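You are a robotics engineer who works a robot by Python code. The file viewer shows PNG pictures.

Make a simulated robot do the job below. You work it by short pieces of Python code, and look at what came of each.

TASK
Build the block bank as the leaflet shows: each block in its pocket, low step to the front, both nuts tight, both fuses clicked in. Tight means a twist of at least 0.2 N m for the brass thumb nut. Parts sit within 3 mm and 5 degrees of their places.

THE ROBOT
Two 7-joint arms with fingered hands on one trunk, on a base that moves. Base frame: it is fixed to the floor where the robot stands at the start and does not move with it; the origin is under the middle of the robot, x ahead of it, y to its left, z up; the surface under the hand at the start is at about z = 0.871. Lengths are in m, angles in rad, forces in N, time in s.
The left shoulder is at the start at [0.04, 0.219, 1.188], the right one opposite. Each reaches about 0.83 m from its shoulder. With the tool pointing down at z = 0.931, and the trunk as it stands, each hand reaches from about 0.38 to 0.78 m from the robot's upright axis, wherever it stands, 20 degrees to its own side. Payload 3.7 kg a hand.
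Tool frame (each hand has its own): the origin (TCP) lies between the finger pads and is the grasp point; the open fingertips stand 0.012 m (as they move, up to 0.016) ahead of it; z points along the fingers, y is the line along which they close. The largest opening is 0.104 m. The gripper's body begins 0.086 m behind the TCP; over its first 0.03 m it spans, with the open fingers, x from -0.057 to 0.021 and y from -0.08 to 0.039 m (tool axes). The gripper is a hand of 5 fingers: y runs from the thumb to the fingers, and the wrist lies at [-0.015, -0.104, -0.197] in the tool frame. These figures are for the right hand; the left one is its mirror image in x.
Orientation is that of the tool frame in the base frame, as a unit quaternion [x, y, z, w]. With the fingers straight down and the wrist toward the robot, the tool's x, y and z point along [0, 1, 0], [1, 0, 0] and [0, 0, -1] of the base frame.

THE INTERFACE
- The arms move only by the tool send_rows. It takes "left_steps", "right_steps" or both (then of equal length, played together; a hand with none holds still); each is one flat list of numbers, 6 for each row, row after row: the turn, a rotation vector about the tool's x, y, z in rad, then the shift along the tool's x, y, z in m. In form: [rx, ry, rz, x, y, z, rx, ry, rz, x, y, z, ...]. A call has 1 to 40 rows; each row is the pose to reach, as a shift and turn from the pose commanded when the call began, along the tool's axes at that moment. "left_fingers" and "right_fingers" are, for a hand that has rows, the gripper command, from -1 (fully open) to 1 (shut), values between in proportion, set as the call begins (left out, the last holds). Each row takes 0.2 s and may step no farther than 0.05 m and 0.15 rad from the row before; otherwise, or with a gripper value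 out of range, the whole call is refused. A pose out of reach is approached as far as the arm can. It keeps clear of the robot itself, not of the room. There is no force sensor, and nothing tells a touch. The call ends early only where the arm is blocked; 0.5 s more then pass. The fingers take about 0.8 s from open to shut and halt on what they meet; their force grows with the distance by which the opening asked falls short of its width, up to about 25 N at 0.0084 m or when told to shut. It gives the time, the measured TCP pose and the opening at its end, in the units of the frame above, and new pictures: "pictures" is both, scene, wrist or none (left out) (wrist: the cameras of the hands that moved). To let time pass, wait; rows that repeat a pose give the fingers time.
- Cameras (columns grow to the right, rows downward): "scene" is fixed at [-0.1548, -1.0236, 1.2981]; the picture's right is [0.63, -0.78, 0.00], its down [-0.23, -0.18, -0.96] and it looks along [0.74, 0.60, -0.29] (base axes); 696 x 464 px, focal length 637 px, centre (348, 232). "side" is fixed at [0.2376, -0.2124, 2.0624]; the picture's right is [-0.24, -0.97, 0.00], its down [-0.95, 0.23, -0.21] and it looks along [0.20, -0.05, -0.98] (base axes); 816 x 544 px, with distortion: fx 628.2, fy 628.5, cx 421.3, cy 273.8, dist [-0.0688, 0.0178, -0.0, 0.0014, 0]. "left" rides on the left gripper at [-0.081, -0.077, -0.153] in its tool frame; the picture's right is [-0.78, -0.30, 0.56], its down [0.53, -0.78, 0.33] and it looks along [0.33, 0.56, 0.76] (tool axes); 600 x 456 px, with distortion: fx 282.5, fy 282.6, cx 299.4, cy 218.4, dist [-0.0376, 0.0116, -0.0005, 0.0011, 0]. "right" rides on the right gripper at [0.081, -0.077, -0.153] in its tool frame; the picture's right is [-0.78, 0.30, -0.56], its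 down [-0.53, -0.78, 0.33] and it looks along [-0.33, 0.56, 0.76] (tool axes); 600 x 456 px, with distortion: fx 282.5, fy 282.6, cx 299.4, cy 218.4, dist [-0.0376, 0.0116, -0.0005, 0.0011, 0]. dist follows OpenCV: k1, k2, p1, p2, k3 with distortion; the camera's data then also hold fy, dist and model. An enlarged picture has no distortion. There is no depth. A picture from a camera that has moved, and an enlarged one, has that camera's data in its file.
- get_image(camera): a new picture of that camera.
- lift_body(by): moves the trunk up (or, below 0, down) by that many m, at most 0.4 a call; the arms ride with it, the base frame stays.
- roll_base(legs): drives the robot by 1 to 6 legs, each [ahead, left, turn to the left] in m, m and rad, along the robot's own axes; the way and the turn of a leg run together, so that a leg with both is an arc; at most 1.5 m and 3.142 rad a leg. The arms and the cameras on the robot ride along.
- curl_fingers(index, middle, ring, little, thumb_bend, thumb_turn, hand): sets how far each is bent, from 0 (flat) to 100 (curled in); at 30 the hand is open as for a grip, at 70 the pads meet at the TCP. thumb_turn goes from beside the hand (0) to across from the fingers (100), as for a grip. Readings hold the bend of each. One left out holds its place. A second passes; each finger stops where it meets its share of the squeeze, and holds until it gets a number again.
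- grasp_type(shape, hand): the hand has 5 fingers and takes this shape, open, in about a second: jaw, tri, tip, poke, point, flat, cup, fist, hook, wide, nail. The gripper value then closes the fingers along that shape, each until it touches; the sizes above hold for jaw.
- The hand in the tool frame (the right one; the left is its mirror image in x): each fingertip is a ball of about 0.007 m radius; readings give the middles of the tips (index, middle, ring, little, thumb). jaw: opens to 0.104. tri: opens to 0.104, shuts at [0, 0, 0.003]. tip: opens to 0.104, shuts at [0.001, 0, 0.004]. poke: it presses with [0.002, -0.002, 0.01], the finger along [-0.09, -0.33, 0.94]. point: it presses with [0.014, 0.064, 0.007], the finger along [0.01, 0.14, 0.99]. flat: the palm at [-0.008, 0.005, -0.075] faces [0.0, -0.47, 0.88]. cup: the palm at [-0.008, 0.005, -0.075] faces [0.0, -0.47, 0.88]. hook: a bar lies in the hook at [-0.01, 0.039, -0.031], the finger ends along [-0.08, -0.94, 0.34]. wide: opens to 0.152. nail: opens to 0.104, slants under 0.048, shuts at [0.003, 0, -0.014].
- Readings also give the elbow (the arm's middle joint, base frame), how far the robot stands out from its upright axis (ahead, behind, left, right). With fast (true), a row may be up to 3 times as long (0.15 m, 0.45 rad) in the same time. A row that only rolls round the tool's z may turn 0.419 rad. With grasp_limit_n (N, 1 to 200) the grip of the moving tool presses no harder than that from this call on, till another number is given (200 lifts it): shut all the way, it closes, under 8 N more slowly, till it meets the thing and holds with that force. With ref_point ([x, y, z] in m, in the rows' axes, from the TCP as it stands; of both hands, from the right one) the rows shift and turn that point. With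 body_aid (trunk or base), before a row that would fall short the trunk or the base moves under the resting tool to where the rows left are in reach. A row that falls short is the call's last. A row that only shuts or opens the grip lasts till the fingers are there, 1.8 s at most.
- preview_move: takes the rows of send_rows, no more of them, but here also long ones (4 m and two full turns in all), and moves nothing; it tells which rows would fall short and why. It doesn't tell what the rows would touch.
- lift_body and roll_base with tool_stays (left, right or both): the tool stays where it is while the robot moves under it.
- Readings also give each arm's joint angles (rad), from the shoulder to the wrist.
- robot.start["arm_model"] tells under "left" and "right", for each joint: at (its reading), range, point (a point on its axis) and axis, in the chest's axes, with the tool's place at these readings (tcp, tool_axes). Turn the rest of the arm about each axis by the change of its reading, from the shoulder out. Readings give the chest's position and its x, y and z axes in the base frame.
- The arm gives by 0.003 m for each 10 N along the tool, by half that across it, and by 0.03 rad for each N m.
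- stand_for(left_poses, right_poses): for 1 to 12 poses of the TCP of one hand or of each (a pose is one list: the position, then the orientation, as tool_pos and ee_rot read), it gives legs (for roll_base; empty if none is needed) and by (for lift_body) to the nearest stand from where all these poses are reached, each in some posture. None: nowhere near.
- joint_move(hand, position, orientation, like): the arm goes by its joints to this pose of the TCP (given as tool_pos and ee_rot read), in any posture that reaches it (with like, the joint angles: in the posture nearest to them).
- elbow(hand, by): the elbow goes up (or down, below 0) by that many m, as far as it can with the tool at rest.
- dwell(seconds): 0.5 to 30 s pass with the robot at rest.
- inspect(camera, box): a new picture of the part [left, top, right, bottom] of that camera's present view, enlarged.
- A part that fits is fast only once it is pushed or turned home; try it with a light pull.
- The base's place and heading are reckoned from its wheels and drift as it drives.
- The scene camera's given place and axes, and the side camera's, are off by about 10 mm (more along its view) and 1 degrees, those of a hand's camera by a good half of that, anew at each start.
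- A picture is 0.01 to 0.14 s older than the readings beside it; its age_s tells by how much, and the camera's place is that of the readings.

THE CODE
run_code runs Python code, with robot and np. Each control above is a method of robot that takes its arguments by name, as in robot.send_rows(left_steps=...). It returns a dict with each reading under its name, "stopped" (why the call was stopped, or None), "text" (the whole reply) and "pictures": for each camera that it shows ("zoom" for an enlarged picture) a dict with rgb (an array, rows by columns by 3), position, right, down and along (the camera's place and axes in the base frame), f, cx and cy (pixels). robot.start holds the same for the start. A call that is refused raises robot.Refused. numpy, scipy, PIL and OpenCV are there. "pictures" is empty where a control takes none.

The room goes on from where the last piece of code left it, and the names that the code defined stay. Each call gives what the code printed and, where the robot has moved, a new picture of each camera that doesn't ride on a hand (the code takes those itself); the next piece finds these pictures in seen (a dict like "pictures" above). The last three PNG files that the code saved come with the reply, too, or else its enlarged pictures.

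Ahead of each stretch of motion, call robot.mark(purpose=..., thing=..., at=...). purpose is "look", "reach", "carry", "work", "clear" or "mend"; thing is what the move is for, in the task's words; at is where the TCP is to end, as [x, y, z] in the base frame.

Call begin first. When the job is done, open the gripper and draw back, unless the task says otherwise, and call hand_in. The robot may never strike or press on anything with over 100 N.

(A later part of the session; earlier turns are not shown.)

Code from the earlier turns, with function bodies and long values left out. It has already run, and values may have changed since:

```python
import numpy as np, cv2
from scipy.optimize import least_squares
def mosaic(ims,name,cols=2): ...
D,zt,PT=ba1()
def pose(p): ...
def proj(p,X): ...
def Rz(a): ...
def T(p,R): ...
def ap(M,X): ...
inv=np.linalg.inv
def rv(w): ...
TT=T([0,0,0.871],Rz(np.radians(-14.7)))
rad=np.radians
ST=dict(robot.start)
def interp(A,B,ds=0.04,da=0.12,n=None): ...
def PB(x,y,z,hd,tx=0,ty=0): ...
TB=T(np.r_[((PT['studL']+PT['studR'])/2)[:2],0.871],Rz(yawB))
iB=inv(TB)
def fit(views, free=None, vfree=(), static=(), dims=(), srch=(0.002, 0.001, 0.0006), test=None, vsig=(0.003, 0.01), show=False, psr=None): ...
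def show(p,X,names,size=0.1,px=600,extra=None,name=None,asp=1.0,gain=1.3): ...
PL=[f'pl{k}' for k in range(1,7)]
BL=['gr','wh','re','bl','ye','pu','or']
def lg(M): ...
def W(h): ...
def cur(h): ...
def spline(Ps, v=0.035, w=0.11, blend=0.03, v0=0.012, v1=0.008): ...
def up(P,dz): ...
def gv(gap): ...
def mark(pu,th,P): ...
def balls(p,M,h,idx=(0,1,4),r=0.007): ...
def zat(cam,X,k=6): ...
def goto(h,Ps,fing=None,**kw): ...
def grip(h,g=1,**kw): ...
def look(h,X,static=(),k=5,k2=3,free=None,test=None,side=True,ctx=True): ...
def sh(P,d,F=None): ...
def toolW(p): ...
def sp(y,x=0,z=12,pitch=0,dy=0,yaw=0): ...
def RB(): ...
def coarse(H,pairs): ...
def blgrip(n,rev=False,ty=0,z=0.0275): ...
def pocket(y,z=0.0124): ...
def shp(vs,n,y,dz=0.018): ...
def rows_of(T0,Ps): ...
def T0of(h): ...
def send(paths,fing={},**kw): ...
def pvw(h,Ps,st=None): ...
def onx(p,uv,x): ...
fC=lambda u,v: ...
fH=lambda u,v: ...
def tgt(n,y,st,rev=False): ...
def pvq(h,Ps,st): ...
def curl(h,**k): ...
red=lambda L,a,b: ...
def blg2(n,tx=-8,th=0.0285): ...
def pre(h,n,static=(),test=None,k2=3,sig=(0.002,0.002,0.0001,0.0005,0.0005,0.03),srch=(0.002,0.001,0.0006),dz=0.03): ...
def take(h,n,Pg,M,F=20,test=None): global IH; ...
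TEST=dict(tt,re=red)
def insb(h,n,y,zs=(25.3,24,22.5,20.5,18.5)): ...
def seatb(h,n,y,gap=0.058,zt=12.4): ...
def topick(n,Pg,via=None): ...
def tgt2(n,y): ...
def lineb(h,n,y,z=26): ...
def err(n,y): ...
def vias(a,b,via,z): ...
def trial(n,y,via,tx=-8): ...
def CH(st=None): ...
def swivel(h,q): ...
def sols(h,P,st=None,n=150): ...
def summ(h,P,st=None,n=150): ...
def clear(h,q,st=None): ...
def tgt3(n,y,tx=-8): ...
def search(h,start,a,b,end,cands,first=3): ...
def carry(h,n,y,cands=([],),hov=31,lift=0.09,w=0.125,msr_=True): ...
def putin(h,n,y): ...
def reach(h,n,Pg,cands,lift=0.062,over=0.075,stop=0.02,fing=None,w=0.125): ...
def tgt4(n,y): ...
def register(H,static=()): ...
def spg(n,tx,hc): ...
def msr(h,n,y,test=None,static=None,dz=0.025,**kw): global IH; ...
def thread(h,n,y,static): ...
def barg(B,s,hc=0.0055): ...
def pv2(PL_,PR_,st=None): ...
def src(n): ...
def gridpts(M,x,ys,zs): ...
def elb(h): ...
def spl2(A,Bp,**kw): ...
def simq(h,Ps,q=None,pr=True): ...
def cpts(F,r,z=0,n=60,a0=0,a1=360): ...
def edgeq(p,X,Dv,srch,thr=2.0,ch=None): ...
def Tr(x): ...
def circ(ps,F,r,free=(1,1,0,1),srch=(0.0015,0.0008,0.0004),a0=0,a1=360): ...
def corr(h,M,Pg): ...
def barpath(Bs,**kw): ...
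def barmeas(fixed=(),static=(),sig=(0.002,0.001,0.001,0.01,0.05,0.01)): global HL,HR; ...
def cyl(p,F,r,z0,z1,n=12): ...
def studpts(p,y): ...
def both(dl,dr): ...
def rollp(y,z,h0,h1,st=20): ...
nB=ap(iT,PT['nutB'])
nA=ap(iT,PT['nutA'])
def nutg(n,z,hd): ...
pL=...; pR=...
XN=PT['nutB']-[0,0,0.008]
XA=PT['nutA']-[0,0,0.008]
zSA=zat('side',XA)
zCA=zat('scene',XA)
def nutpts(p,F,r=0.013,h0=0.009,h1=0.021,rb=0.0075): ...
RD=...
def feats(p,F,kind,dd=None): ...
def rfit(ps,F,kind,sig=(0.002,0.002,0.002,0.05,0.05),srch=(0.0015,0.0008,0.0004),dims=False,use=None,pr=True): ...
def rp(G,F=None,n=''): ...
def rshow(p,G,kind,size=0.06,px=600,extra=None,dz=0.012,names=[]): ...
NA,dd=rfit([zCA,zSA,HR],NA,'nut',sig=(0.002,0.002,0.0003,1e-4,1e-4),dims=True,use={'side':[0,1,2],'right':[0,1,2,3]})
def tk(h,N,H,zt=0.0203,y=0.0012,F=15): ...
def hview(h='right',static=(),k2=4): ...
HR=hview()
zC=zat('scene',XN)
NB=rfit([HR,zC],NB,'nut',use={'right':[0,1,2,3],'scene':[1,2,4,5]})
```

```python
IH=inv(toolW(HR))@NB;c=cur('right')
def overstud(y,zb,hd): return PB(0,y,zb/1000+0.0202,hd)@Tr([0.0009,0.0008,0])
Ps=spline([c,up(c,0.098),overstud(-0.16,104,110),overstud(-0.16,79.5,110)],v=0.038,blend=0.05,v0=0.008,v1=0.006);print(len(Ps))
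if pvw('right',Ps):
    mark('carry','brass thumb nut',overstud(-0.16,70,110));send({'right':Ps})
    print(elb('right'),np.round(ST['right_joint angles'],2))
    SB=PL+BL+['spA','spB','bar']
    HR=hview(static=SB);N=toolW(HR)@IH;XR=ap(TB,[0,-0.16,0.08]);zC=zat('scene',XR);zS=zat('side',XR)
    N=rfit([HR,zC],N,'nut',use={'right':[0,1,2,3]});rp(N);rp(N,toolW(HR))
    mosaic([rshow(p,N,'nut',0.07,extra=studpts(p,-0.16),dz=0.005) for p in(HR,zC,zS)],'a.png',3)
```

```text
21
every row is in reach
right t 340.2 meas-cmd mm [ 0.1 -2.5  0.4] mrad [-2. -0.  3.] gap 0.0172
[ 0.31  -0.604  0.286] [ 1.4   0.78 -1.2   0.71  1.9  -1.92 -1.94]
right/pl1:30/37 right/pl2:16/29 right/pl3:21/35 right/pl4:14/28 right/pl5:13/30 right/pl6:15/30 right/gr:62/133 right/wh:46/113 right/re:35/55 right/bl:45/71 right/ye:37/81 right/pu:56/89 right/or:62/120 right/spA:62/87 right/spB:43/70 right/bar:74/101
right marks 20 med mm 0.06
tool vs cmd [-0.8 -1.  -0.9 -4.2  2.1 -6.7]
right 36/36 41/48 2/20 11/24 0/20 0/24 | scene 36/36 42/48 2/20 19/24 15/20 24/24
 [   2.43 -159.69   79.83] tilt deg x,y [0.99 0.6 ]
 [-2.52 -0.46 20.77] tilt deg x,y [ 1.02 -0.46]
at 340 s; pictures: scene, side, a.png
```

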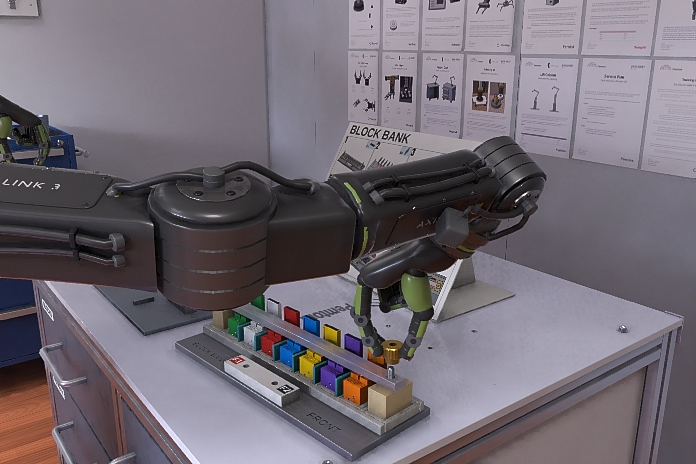

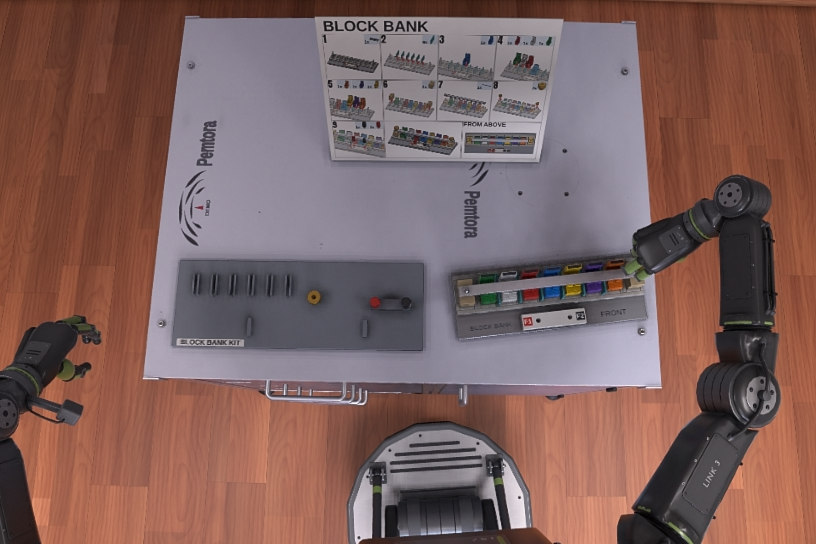

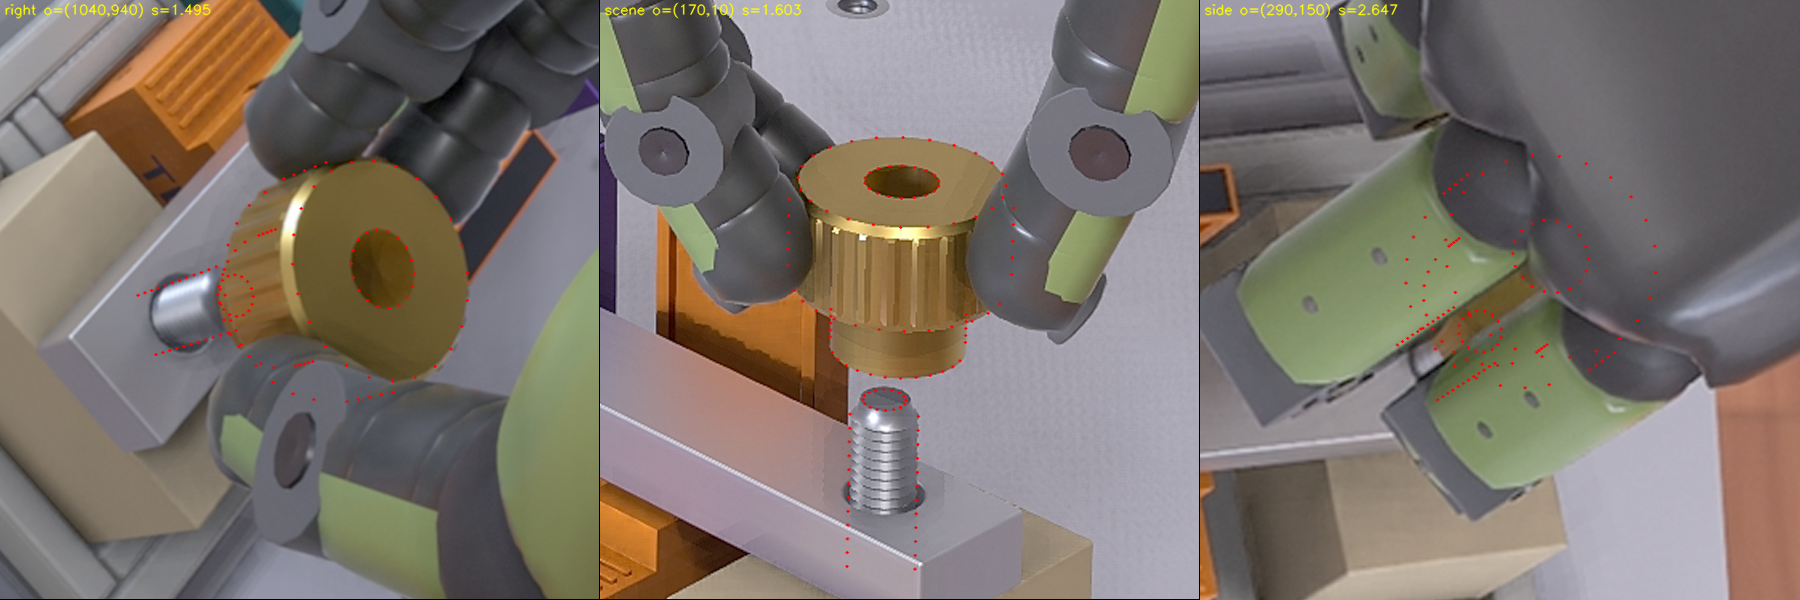

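```python
def alignT(N,y,zb,x=0):
    z=N[:3,2];ax=np.cross(z,[0,0,1]);Rr=rv(ax);p=ap(TB,[x,y,zb/1000]);return T(p-Rr@N[:3,3],Rr)
c=cur('right');A=alignT(N,-0.16,76)@c
send({'right':[interp(c,A,n=2)[0],A,up(A,-0.003),up(A,-0.006)]})
IHc=inv(c)@N
def nmeas(y,N0=None,show_=True,kind='nut',srch=(0.003,0.0015,0.0008,0.0004),cams=('scene',),use={'right':[0,1,2,3]}):
    global HR,zC
    HR=hview(static=SB);N=N0;X=N[:3,3]+[0,0,0.008];vs=[zat(c,X) for c in cams];zC=vs[0] if vs else None
    N=rfit([HR]+vs,N,kind,use=use,srch=srch);rp(N,TB,'board');rp(N,toolW(HR),'tool')
    if show_: mosaic([rshow(p,N,kind,0.07,extra=studpts(p,y),dz=0.005) for p in[HR]+vs],'a.png',3)
    return N
N=nmeas(-0.16,cur('right')@IHc)
```

```text
right t 341.9 meas-cmd mm [ 0.  -2.1 -0. ] mrad [ 6. -0.  1.] gap 0.0177
right/pl1:26/31 right/pl2:15/26 right/pl3:20/33 right/pl4:13/32 right/pl5:12/32 right/pl6:13/29 right/gr:64/130 right/wh:44/100 right/re:42/62 right/bl:49/71 right/ye:38/74 right/pu:70/94 right/or:74/111 right/spA:59/92 right/spB:41/71 right/bar:73/96
right marks 18 med mm 0.06
tool vs cmd [-0.3 -0.4 -0.4 -3.6 -1.2 -2.7]
right 36/36 46/48 6/20 10/24 0/20 0/24 | scene 36/36 39/48 4/20 17/24 14/20 24/24
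board [  -0.66 -159.93   69.78] tilt deg x,y [-0.72  0.72]
tool [-2.39 -0.73 20.44] tilt deg x,y [ 0.78 -1.35]
at 342 s; pictures: scene, side, a.png
```

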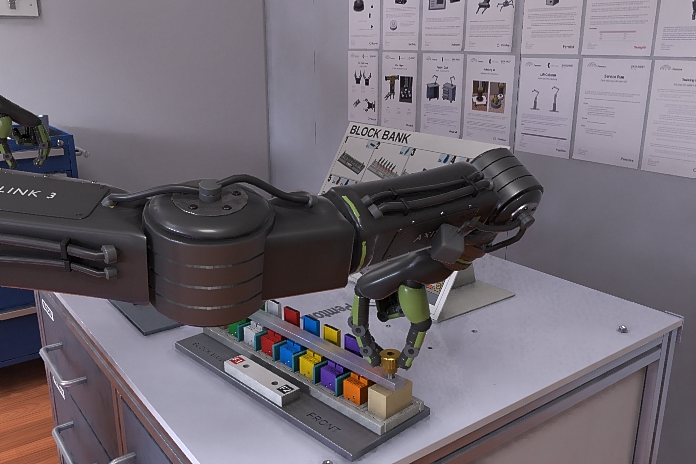

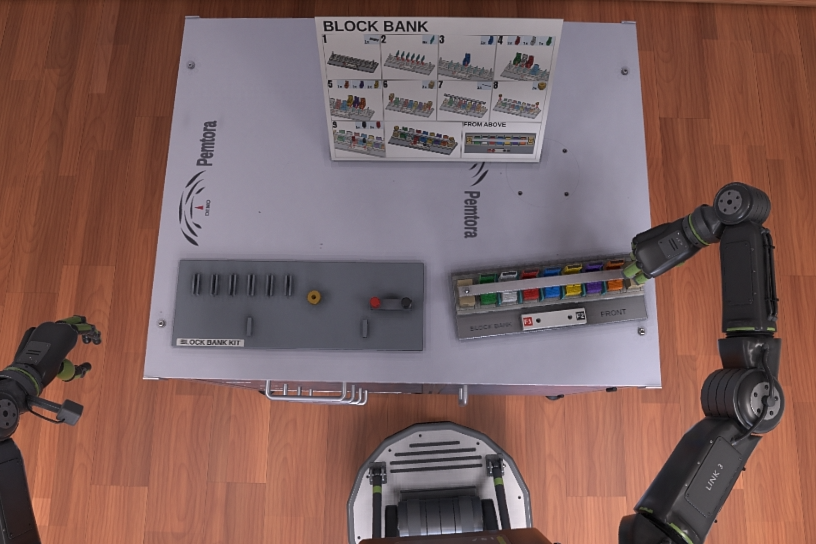

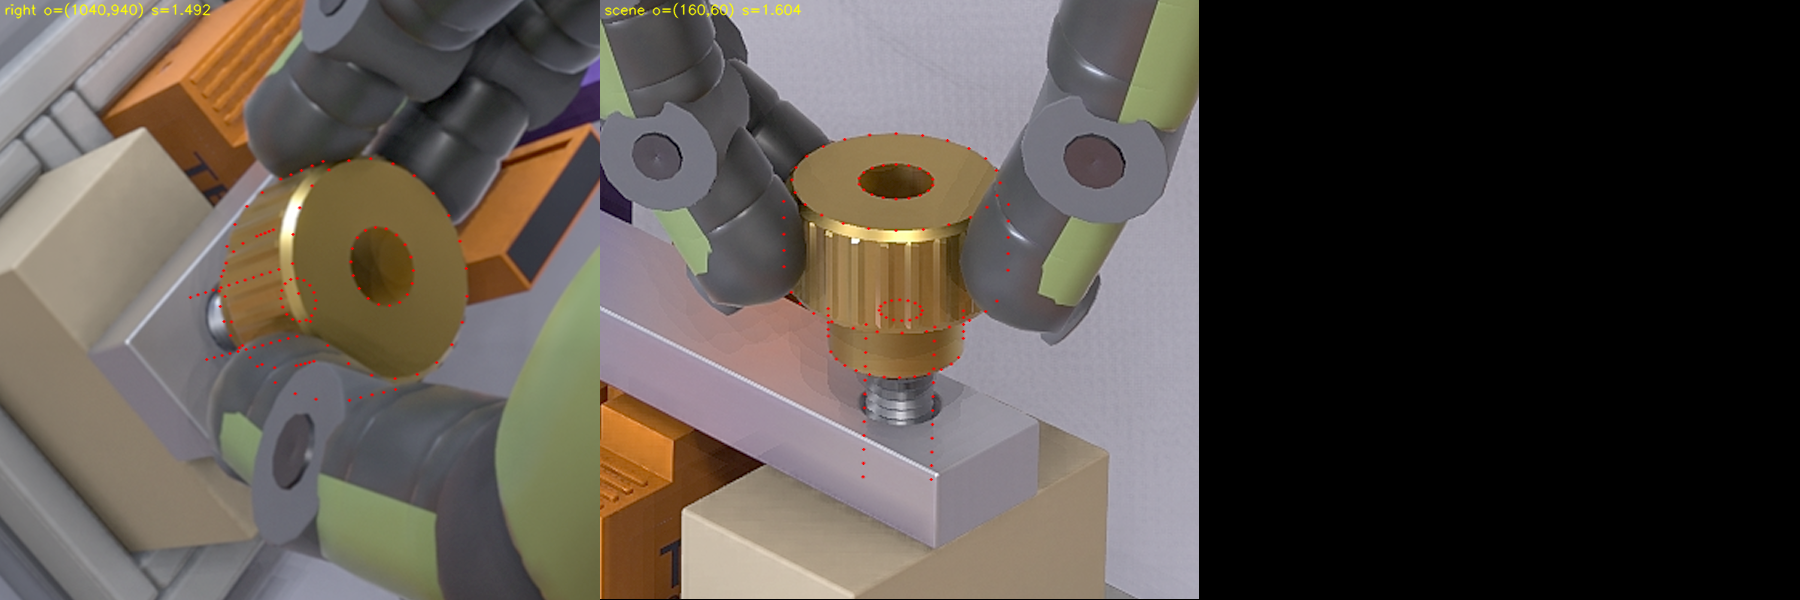

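```python
c=cur('right');N0=N.copy()
send({'right':[sh(c,(0.4,0,-1.3)),sh(c,(0.6,0,-2.5))]})
N=nmeas(-0.16,up(N,-0.0015))
```

```text
right t 342.6 meas-cmd mm [-0.7 -1.9 -0.7] mrad [ 4. -0.  3.] gap 0.0177
right/pl1:27/31 right/pl2:17/27 right/pl3:21/34 right/pl4:12/32 right/pl5:12/32 right/pl6:14/29 right/gr:61/128 right/wh:44/105 right/re:39/60 right/bl:45/74 right/ye:38/73 right/pu:74/99 right/or:79/112 right/spA:62/88 right/spB:41/71 right/bar:69/90
right marks 18 med mm 0.07
tool vs cmd [-0.1 -0.7 -0.3 -4.5 -1.3 -2.8]
right 33/36 44/48 4/20 12/24 0/20 0/24 | scene 36/36 41/48 3/20 17/24 13/20 24/24
board [  -0.12 -160.14   66.84] tilt deg x,y [0.29 0.14]
tool [-2.47 -0.6  20.82] tilt deg x,y [ 1.54 -0.51]
at 343 s; pictures: scene, side, a.png
```

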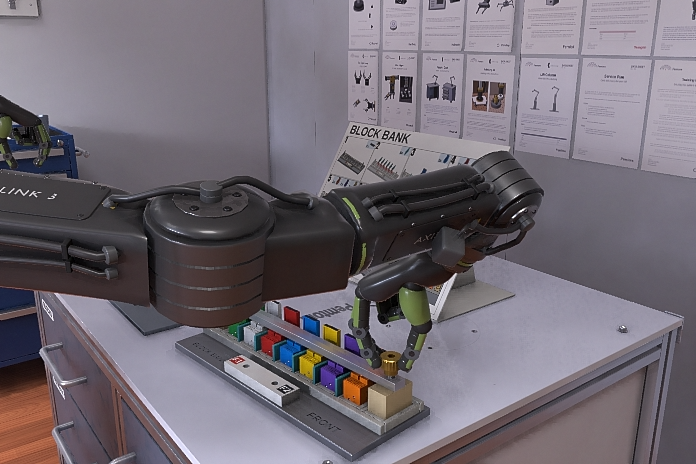

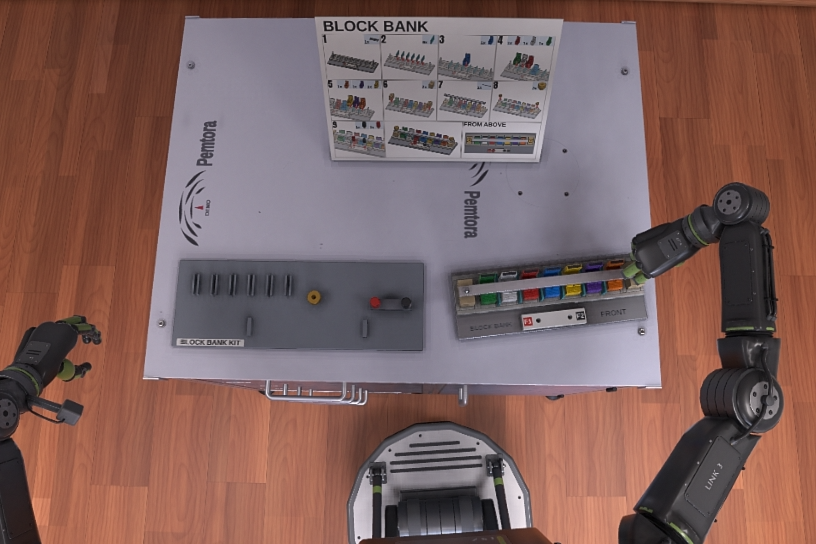

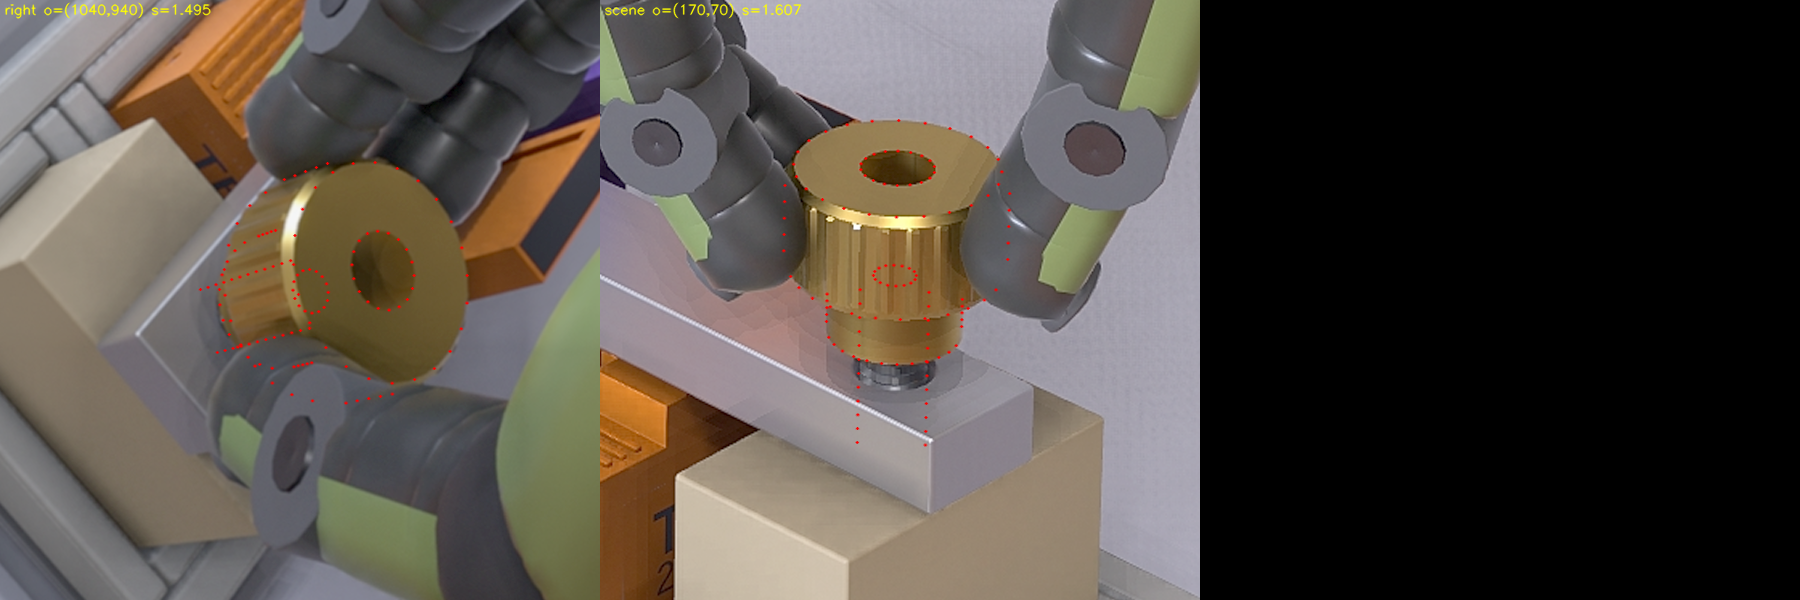

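```python
def hdg(P): M=iB@P;return np.degrees(np.arctan2(M[1,1],M[0,1]))
def turnrows(c,y,deg,dz=0,w=0.145,dzf=None,dxy=(0,0)):
    a=abs(rad(deg));n=int(np.ceil(a/w+0.9));st=np.ones(n);st[0]=st[-1]=0.55;s=np.cumsum(st)/st.sum();F=sp(y,0,0)
    return [sh(F@T([0,0,0],Rz(rad(deg)*t))@inv(F)@c,(dxy[0]*t,dxy[1]*t,dz*t+(0 if dzf is None else dzf*min(1,(i+1)/3)))) for i,t in enumerate(s)]
c=cur('right');print(hdg(c))
Ps=turnrows(c,-0.16,-90,dz=-0.4,dzf=-1.5);print(len(Ps))
mark('work','brass thumb nut',Ps[-1]);send({'right':Ps})
N=nmeas(-0.16,up(N,-0.001));print(elb('right'))
```

```text
110.00221210040496
12
right t 345.5 meas-cmd mm [-1.5 -0.9  0.2] mrad [ 3. -2.  2.] gap 0.0184
right/pl1:33/49 right/pl2:25/27 right/pl3:44/46 right/pl4:38/43 right/pl5:42/46 right/wh:64/76 right/re:89/105 right/bl:131/158 right/ye:143/164 right/pu:120/162 right/or:121/147 right/spA:46/62 right/bar:52/62
right marks 18 med mm 0.09
tool vs cmd [-0.7 -1.  -1.  -2.5  5.2 -2.4]
right 36/36 38/48 7/20 12/24 0/20 0/24 | scene 35/36 30/48 10/20 12/24 7/20 21/24
board [  -0.28 -160.32   66.66] tilt deg x,y [ 0.56 -0.04]
tool [-2.32 -0.6  19.81] tilt deg x,y [ 1.07 -0.88]
[ 0.179 -0.706  0.286]
at 345 s; pictures: scene, side, a.png
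```

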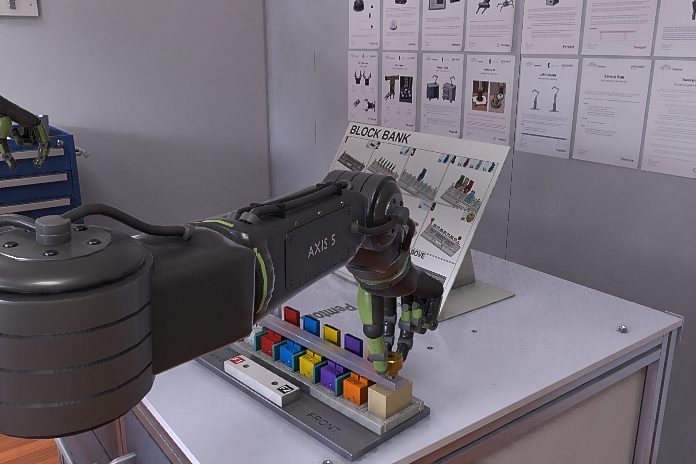

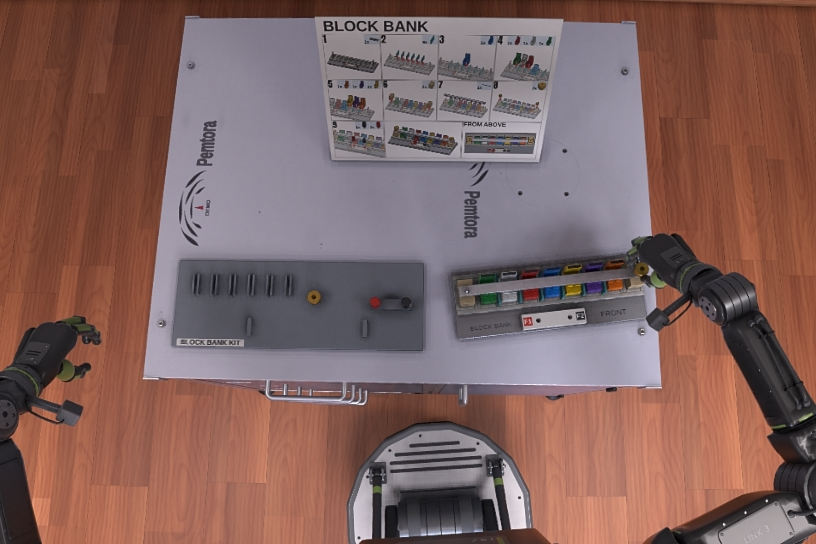

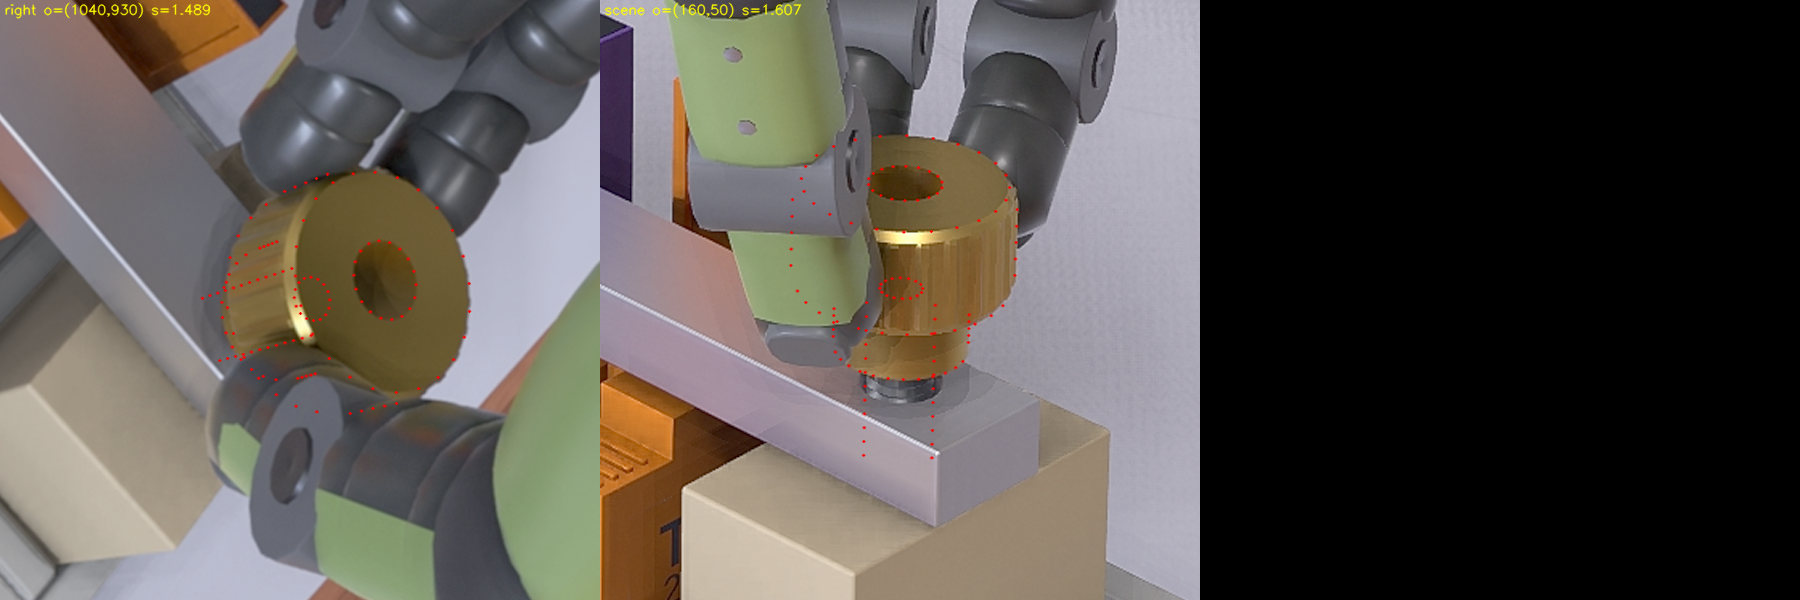

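```python
c=cur('right');Ps=turnrows(c,-0.16,-105,dz=-0.3)
mark('work','brass thumb nut',Ps[-1]);send({'right':Ps})
N=nmeas(-0.16,up(N,-0.0004));print(elb('right'),np.round(ST['right_joint angles'],2),ST['right_fingertips'])
```

```text
right t 348.6 meas-cmd mm [ 0.9  1.1 -0.7] mrad [-1. -4.  6.] gap 0.0188
right/pl1:22/24 right/pl2:31/39 right/ye:35/49 right/pu:86/99 right/or:99/115 right/spA:47/58 right/bar:4/32
right marks 5 med mm 0.02
tool vs cmd [ -1.    0.   -0.7  -0.9   4.  -21.4]
right 36/36 37/48 3/20 12/24 0/20 0/24 | scene 36/36 43/48 12/20 11/24 8/20 24/24
board [  -0.38 -160.42   66.39] tilt deg x,y [-0.01  0.24]
tool [-2.23 -0.85 19.51] tilt deg x,y [ 0.89 -0.01]
[ 0.279 -0.629  0.261] [ 1.3   0.89 -1.28  1.6   0.81 -1.97  1.96] [[0.0093, 0.0124, 0.0031], [-0.0093, 0.0166, 0.0034], [-0.0256, -0.004, -0.066], [-0.0372, -0.0062, -0.0706], [-0.0006, -0.0184, 0.0017]]
at 349 s; pictures: scene, side, a.png
```

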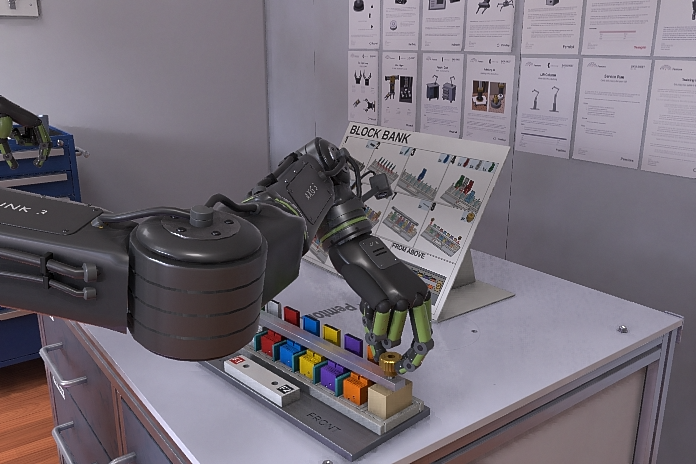

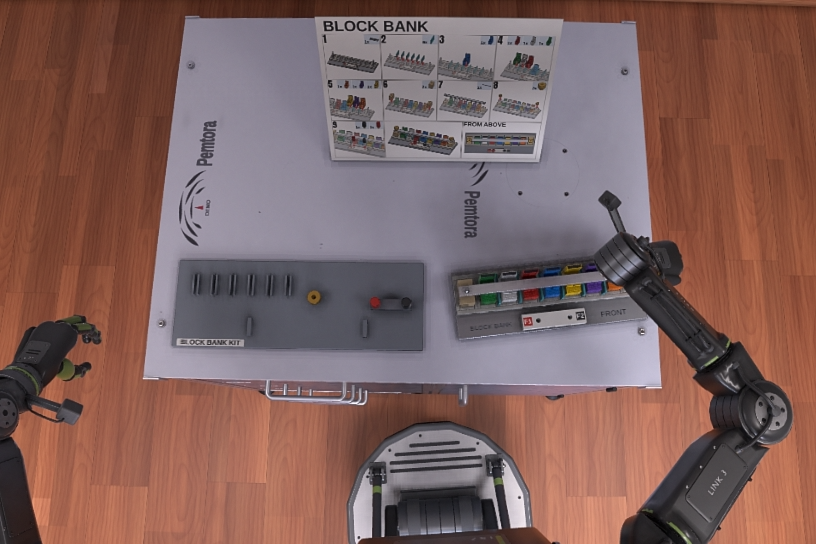

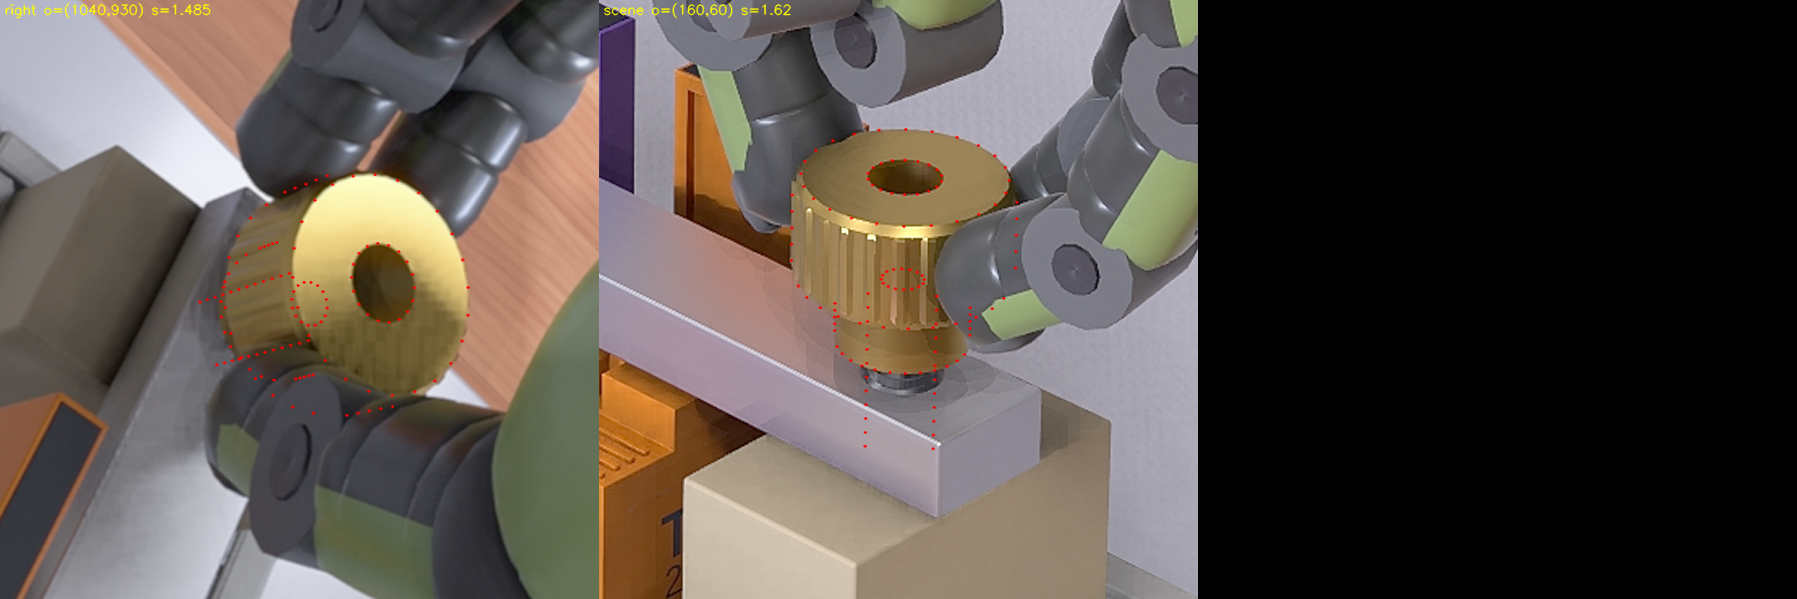

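```python
AX={-0.16:(-0.0002,-0.1602),0.16:(0,0.16)}
def PN(y,z,hd): return PB(AX[y][0],AX[y][1],z/1000,hd)
def ramp(a,b,w,ends=(0.5,0.8)):
    tot=abs(rad(b-a));k=len(ends);n=max(0,int(np.ceil(tot/w-2*sum(ends))));st=np.r_[ends,np.ones(n),ends[::-1]];return a+(b-a)*np.cumsum(st)/st.sum()
def back(y,z,h1,zc=91.5,gap=0.031,w=0.34):
    c=cur('right');h0=hdg(c);hs=ramp(h0+8,h1-8,w,(0.75,))
    Ps=[c,PN(y,zc,h0+8)]+[PN(y,zc,h) for h in hs]+[PN(y,z,h1)]
    mark('reach','brass thumb nut',Ps[-1]);send({'right':Ps},{'right':gv(gap)})
def stroke(y,z,h1,F=15,w=0.24):
    c=cur('right');Ps=[c]+[PN(y,z,h) for h in ramp(hdg(c),h1,w)]
    mark('work','brass thumb nut',Ps[-1]);send({'right':Ps},{'right':1},grasp_limit_n=F)
back(-0.16,66.4+19.8,110)
N=nmeas(-0.16,N);print(elb('right'),np.round(ST['right_joint angles'],2),ST['right_fingertips'])
```

```text
right t 352.2 meas-cmd mm [ 0.2 -1.9  0.5] mrad [8. 1. 3.] gap 0.0315
right/pl1:27/30 right/pl2:19/31 right/pl3:21/33 right/pl4:13/29 right/pl5:12/30 right/pl6:11/29 right/gr:56/130 right/wh:50/125 right/re:37/55 right/bl:39/67 right/ye:30/69 right/pu:58/100 right/or:77/118 right/spA:54/80 right/spB:40/70 right/bar:71/89
right marks 18 med mm 0.07
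tool vs cmd [ 0.3  0.5 -1.  -8.2 -0.5  3.3]
right 36/36 41/48 11/20 16/24 0/20 0/24 | scene 36/36 44/48 19/20 19/24 11/20 24/24
board [  -0.16 -160.21   66.21] tilt deg x,y [0.3  0.19]
tool [-0.28 -0.7  21.  ] tilt deg x,y [ 0.38 -0.55]
[ 0.307 -0.602  0.281] [ 1.4   0.78 -1.25  0.7   1.94 -1.89 -1.96] [[0.0078, 0.023, 0.0043], [-0.0092, 0.0229, 0.004], [-0.0258, -0.0072, -0.0558], [-0.0371, -0.0082, -0.0619], [0.0, -0.0239, 0.0038]]
at 352 s; pictures: scene, side, a.png
```

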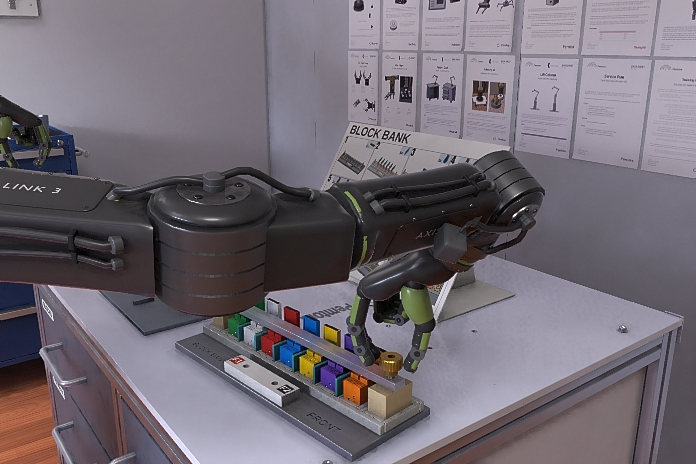

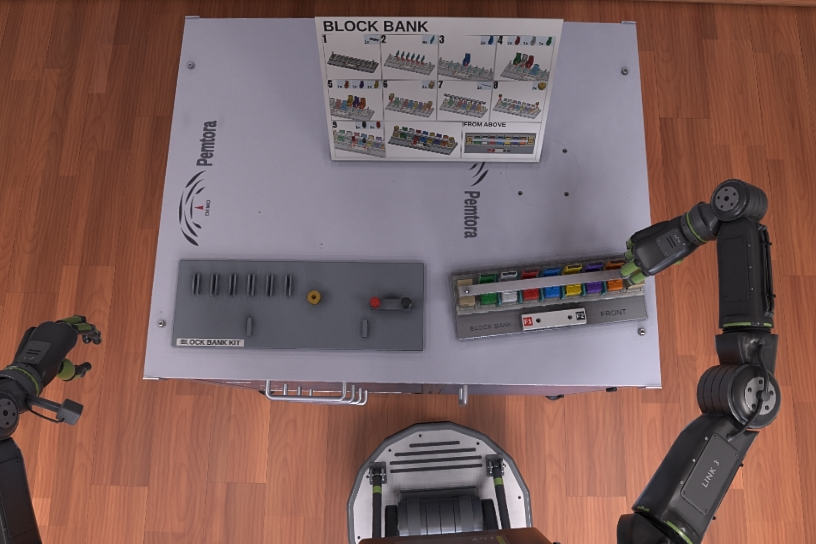

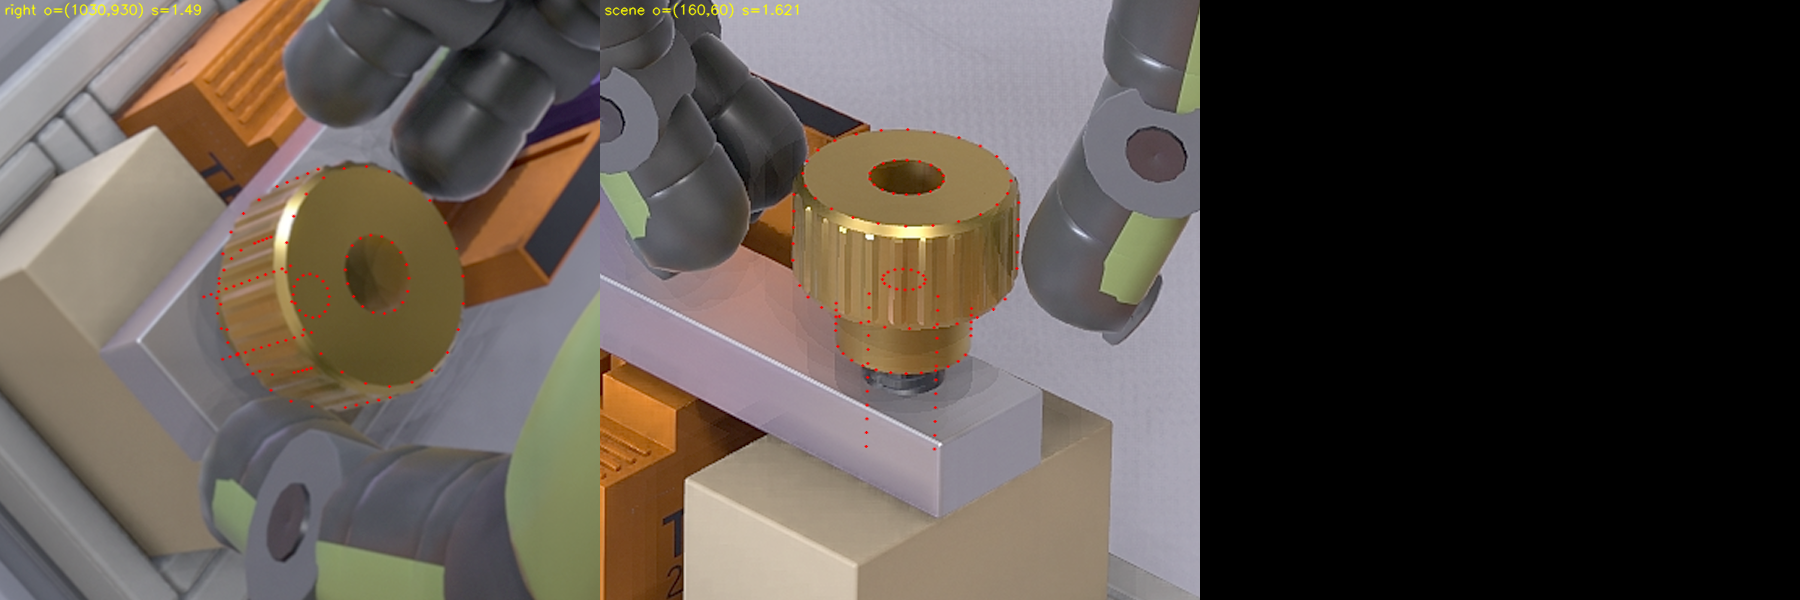

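```python
def nz(N): return ap(iB,N[:3,3])[2]*1000
for k in range(2):
    z=nz(N);stroke(-0.16,z+19.2,-85)
    back(-0.16,z-0.68+19.4,110)
    N=nmeas(-0.16,up(N,-0.00068))
    if abs(z-0.68-nz(N))>0.3: print('unexpected');break
```

```text
right t 356.5 meas-cmd mm [ 1.4 -0.3 -0. ] mrad [ 2. -4. -4.] gap 0.0167
right t 360.8 meas-cmd mm [ 0.3 -1.3 -2.3] mrad [ 4.  4. -1.] gap 0.0304
right/pl1:24/30 right/pl2:13/24 right/pl3:19/34 right/pl4:12/30 right/pl5:13/30 right/pl6:12/28 right/gr:58/131 right/wh:52/135 right/re:34/55 right/bl:45/73 right/ye:26/61 right/pu:60/99 right/or:77/119 right/spA:55/85 right/spB:39/70 right/bar:68/89
right marks 19 med mm 0.06
tool vs cmd [-0.3  0.2  0.7 -4.1  3.   1.7]
right 30/36 41/48 12/20 19/24 0/20 0/24 | scene 36/36 48/48 20/20 18/24 14/20 24/24
board [  -0.16 -160.24   65.54] tilt deg x,y [0.24 0.26]
tool [ 0.27 -0.34 18.72] tilt deg x,y [ 0.15 -0.4 ]
right t 365.2 meas-cmd mm [ 1.1 -1.1 -1.2] mrad [-6. -2. -2.] gap 0.0179
right t 368.9 meas-cmd mm [ 0.2 -1.9 -0.7] mrad [ 4. -2. -1.] gap 0.0316
right/pl1:24/29 right/pl2:15/25 right/pl3:18/33 right/pl4:12/32 right/pl5:12/30 right/pl6:14/28 right/gr:59/133 right/wh:52/133 right/re:37/59 right/bl:41/76 right/ye:34/58 right/pu:57/99 right/or:76/119 right/spA:52/80 right/spB:40/70 right/bar:66/86
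right marks 19 med mm 0.07
tool vs cmd [-0.  -0.5  0.5 -3.8 -2.4 -0. ]
right 25/36 43/48 16/20 17/24 0/20 0/24 | scene 36/36 47/48 19/20 20/24 11/20 24/24
board [  -0.19 -160.23   64.89] tilt deg x,y [0.31 0.19]
tool [ 0.08  0.37 18.85] tilt deg x,y [ 0.5 -0.3]
at 369 s; pictures: scene, side, a.png
```

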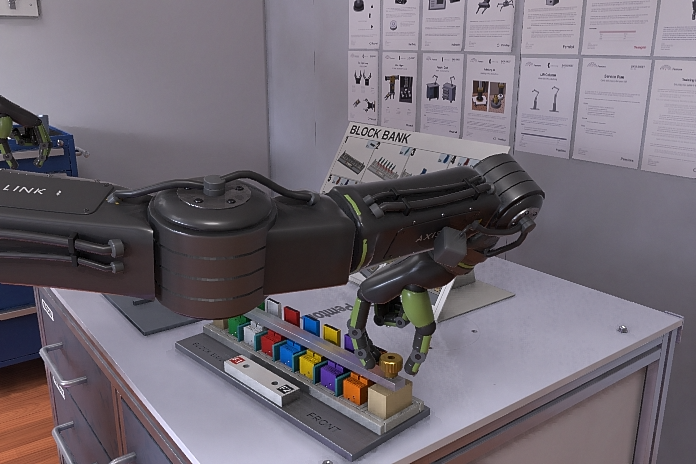

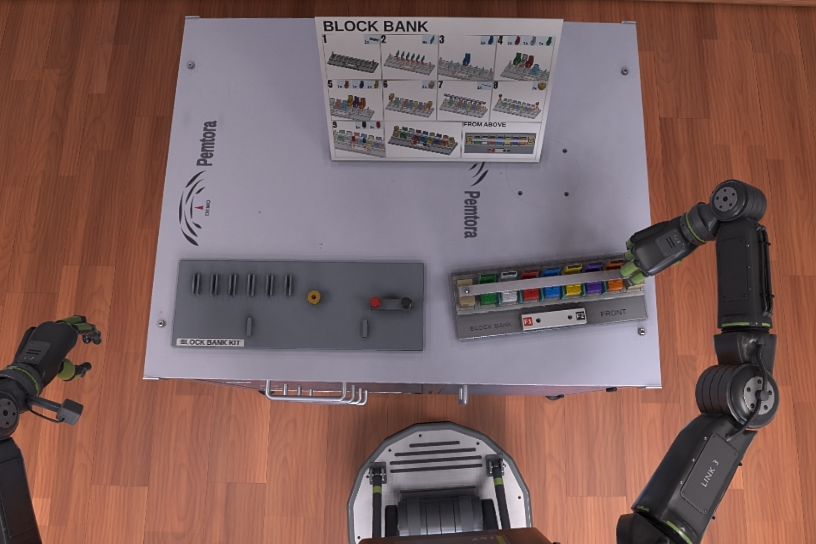

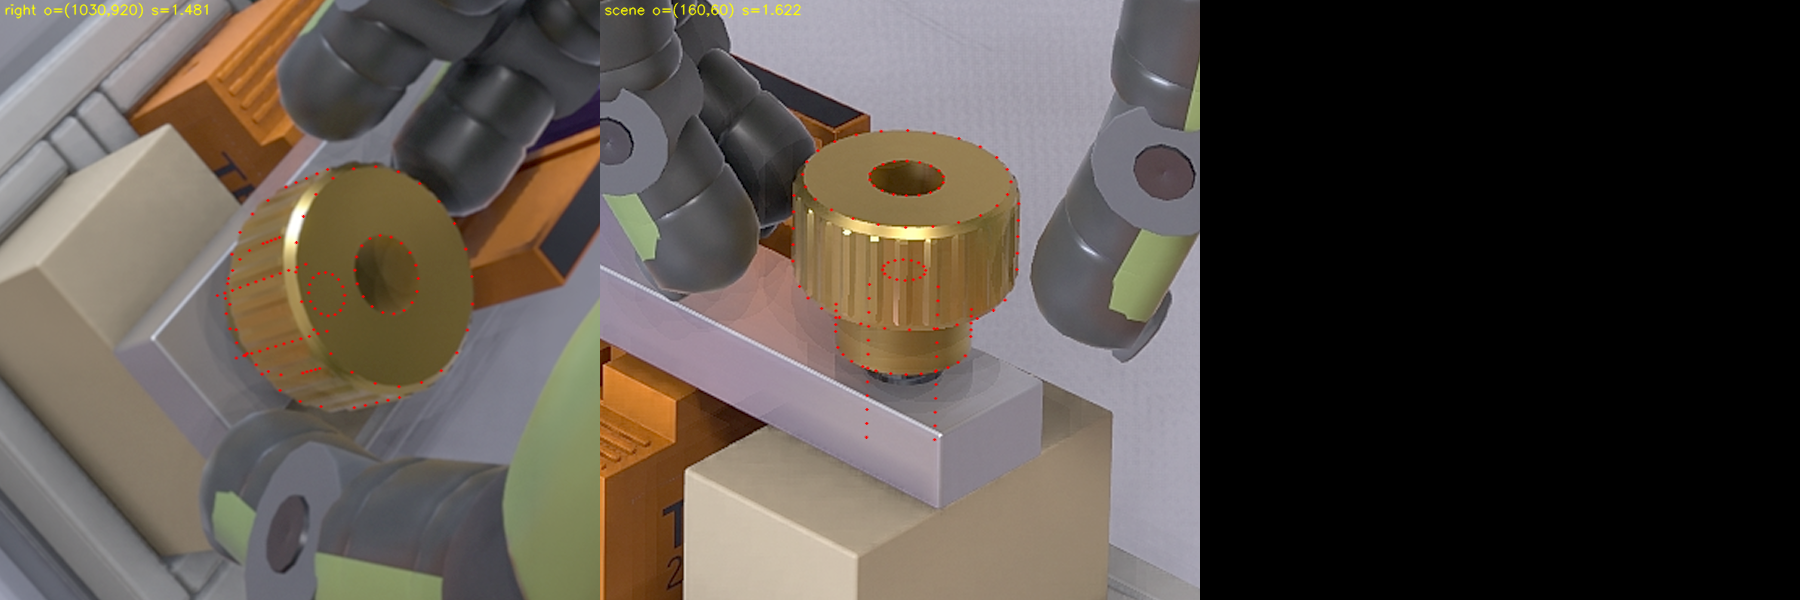

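```python
for k in range(3):
    z=nz(N);stroke(-0.16,z+19.7,-85)
    back(-0.16,z-0.68+20.0,110)
    N=nmeas(-0.16,up(N,-0.00068))
    if abs(z-0.68-nz(N))>0.25: print('unexpected');break
```

```text
right t 373.2 meas-cmd mm [ 1.  -0.8 -0.9] mrad [4. 4. 2.] gap 0.0191
right t 377.2 meas-cmd mm [ 0.5 -1.3 -0.8] mrad [ 2. -2.  1.] gap 0.0315
right/pl1:22/26 right/pl2:14/24 right/pl3:16/29 right/pl4:13/30 right/pl5:12/30 right/pl6:14/29 right/gr:58/131 right/wh:52/128 right/re:35/56 right/bl:40/70 right/ye:22/57 right/pu:56/94 right/or:80/123 right/spA:53/81 right/spB:40/70 right/bar:71/88
right marks 19 med mm 0.08
tool vs cmd [ 0.1  0.1  0.4 -5.4  0.3 -1. ]
right 34/36 42/48 12/20 21/24 0/20 0/24 | scene 36/36 47/48 17/20 20/24 11/20 24/24
board [  -0.15 -160.19   64.18] tilt deg x,y [0.3  0.15]
tool [-0.19 -0.24 19.61] tilt deg x,y [ 0.31 -0.35]
right t 381.5 meas-cmd mm [ 0.3  0.2 -1.5] mrad [2. 2. 0.] gap 0.0174
right t 385.4 meas-cmd mm [ 0.5 -1.5 -1.1] mrad [6. 1. 5.] gap 0.0311
right/pl1:24/29 right/pl2:11/21 right/pl3:18/31 right/pl4:13/30 right/pl5:13/30 right/pl6:15/30 right/gr:59/131 right/wh:55/127 right/re:33/54 right/bl:41/69 right/ye:24/54 right/pu:55/86 right/or:81/122 right/spA:55/82 right/spB:40/69 right/bar:72/89
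right marks 19 med mm 0.08
tool vs cmd [-0.6 -0.2  0.2 -6.1  0.7 -5.7]
right 29/36 43/48 17/20 20/24 0/20 0/24 | scene 36/36 46/48 19/20 19/24 13/20 24/24
board [  -0.12 -160.22   63.52] tilt deg x,y [0.21 0.26]
tool [ 0.57  0.05 19.79] tilt deg x,y [ 0.25 -0.52]
right t 389.6 meas-cmd mm [ 0.6 -0.4 -0.4] mrad [-4. -4. -2.] gap 0.0183
right t 393.2 meas-cmd mm [-0.3 -1.5 -2.1] mrad [ 8.  1. -1.] gap 0.0299
right/pl1:26/30 right/pl2:11/23 right/pl3:18/31 right/pl4:11/30 right/pl5:11/30 right/pl6:16/28 right/gr:58/131 right/wh:54/137 right/re:35/53 right/bl:45/80 right/ye:35/64 right/pu:67/105 right/or:81/121 right/spA:56/81 right/spB:39/70 right/bar:68/85
right marks 19 med mm 0.07
tool vs cmd [-0.4  0.   0.4 -8.6 -2.3  2.5]
right 29/36 43/48 15/20 22/24 0/20 0/24 | scene 36/36 46/48 17/20 20/24 15/20 24/24
board [  -0.14 -160.23   62.89] tilt deg x,y [0.27 0.27]
tool [ 0.42 -0.23 19.5 ] tilt deg x,y [ 0.47 -0.66]
at 393 s; pictures: scene, side, a.png
```

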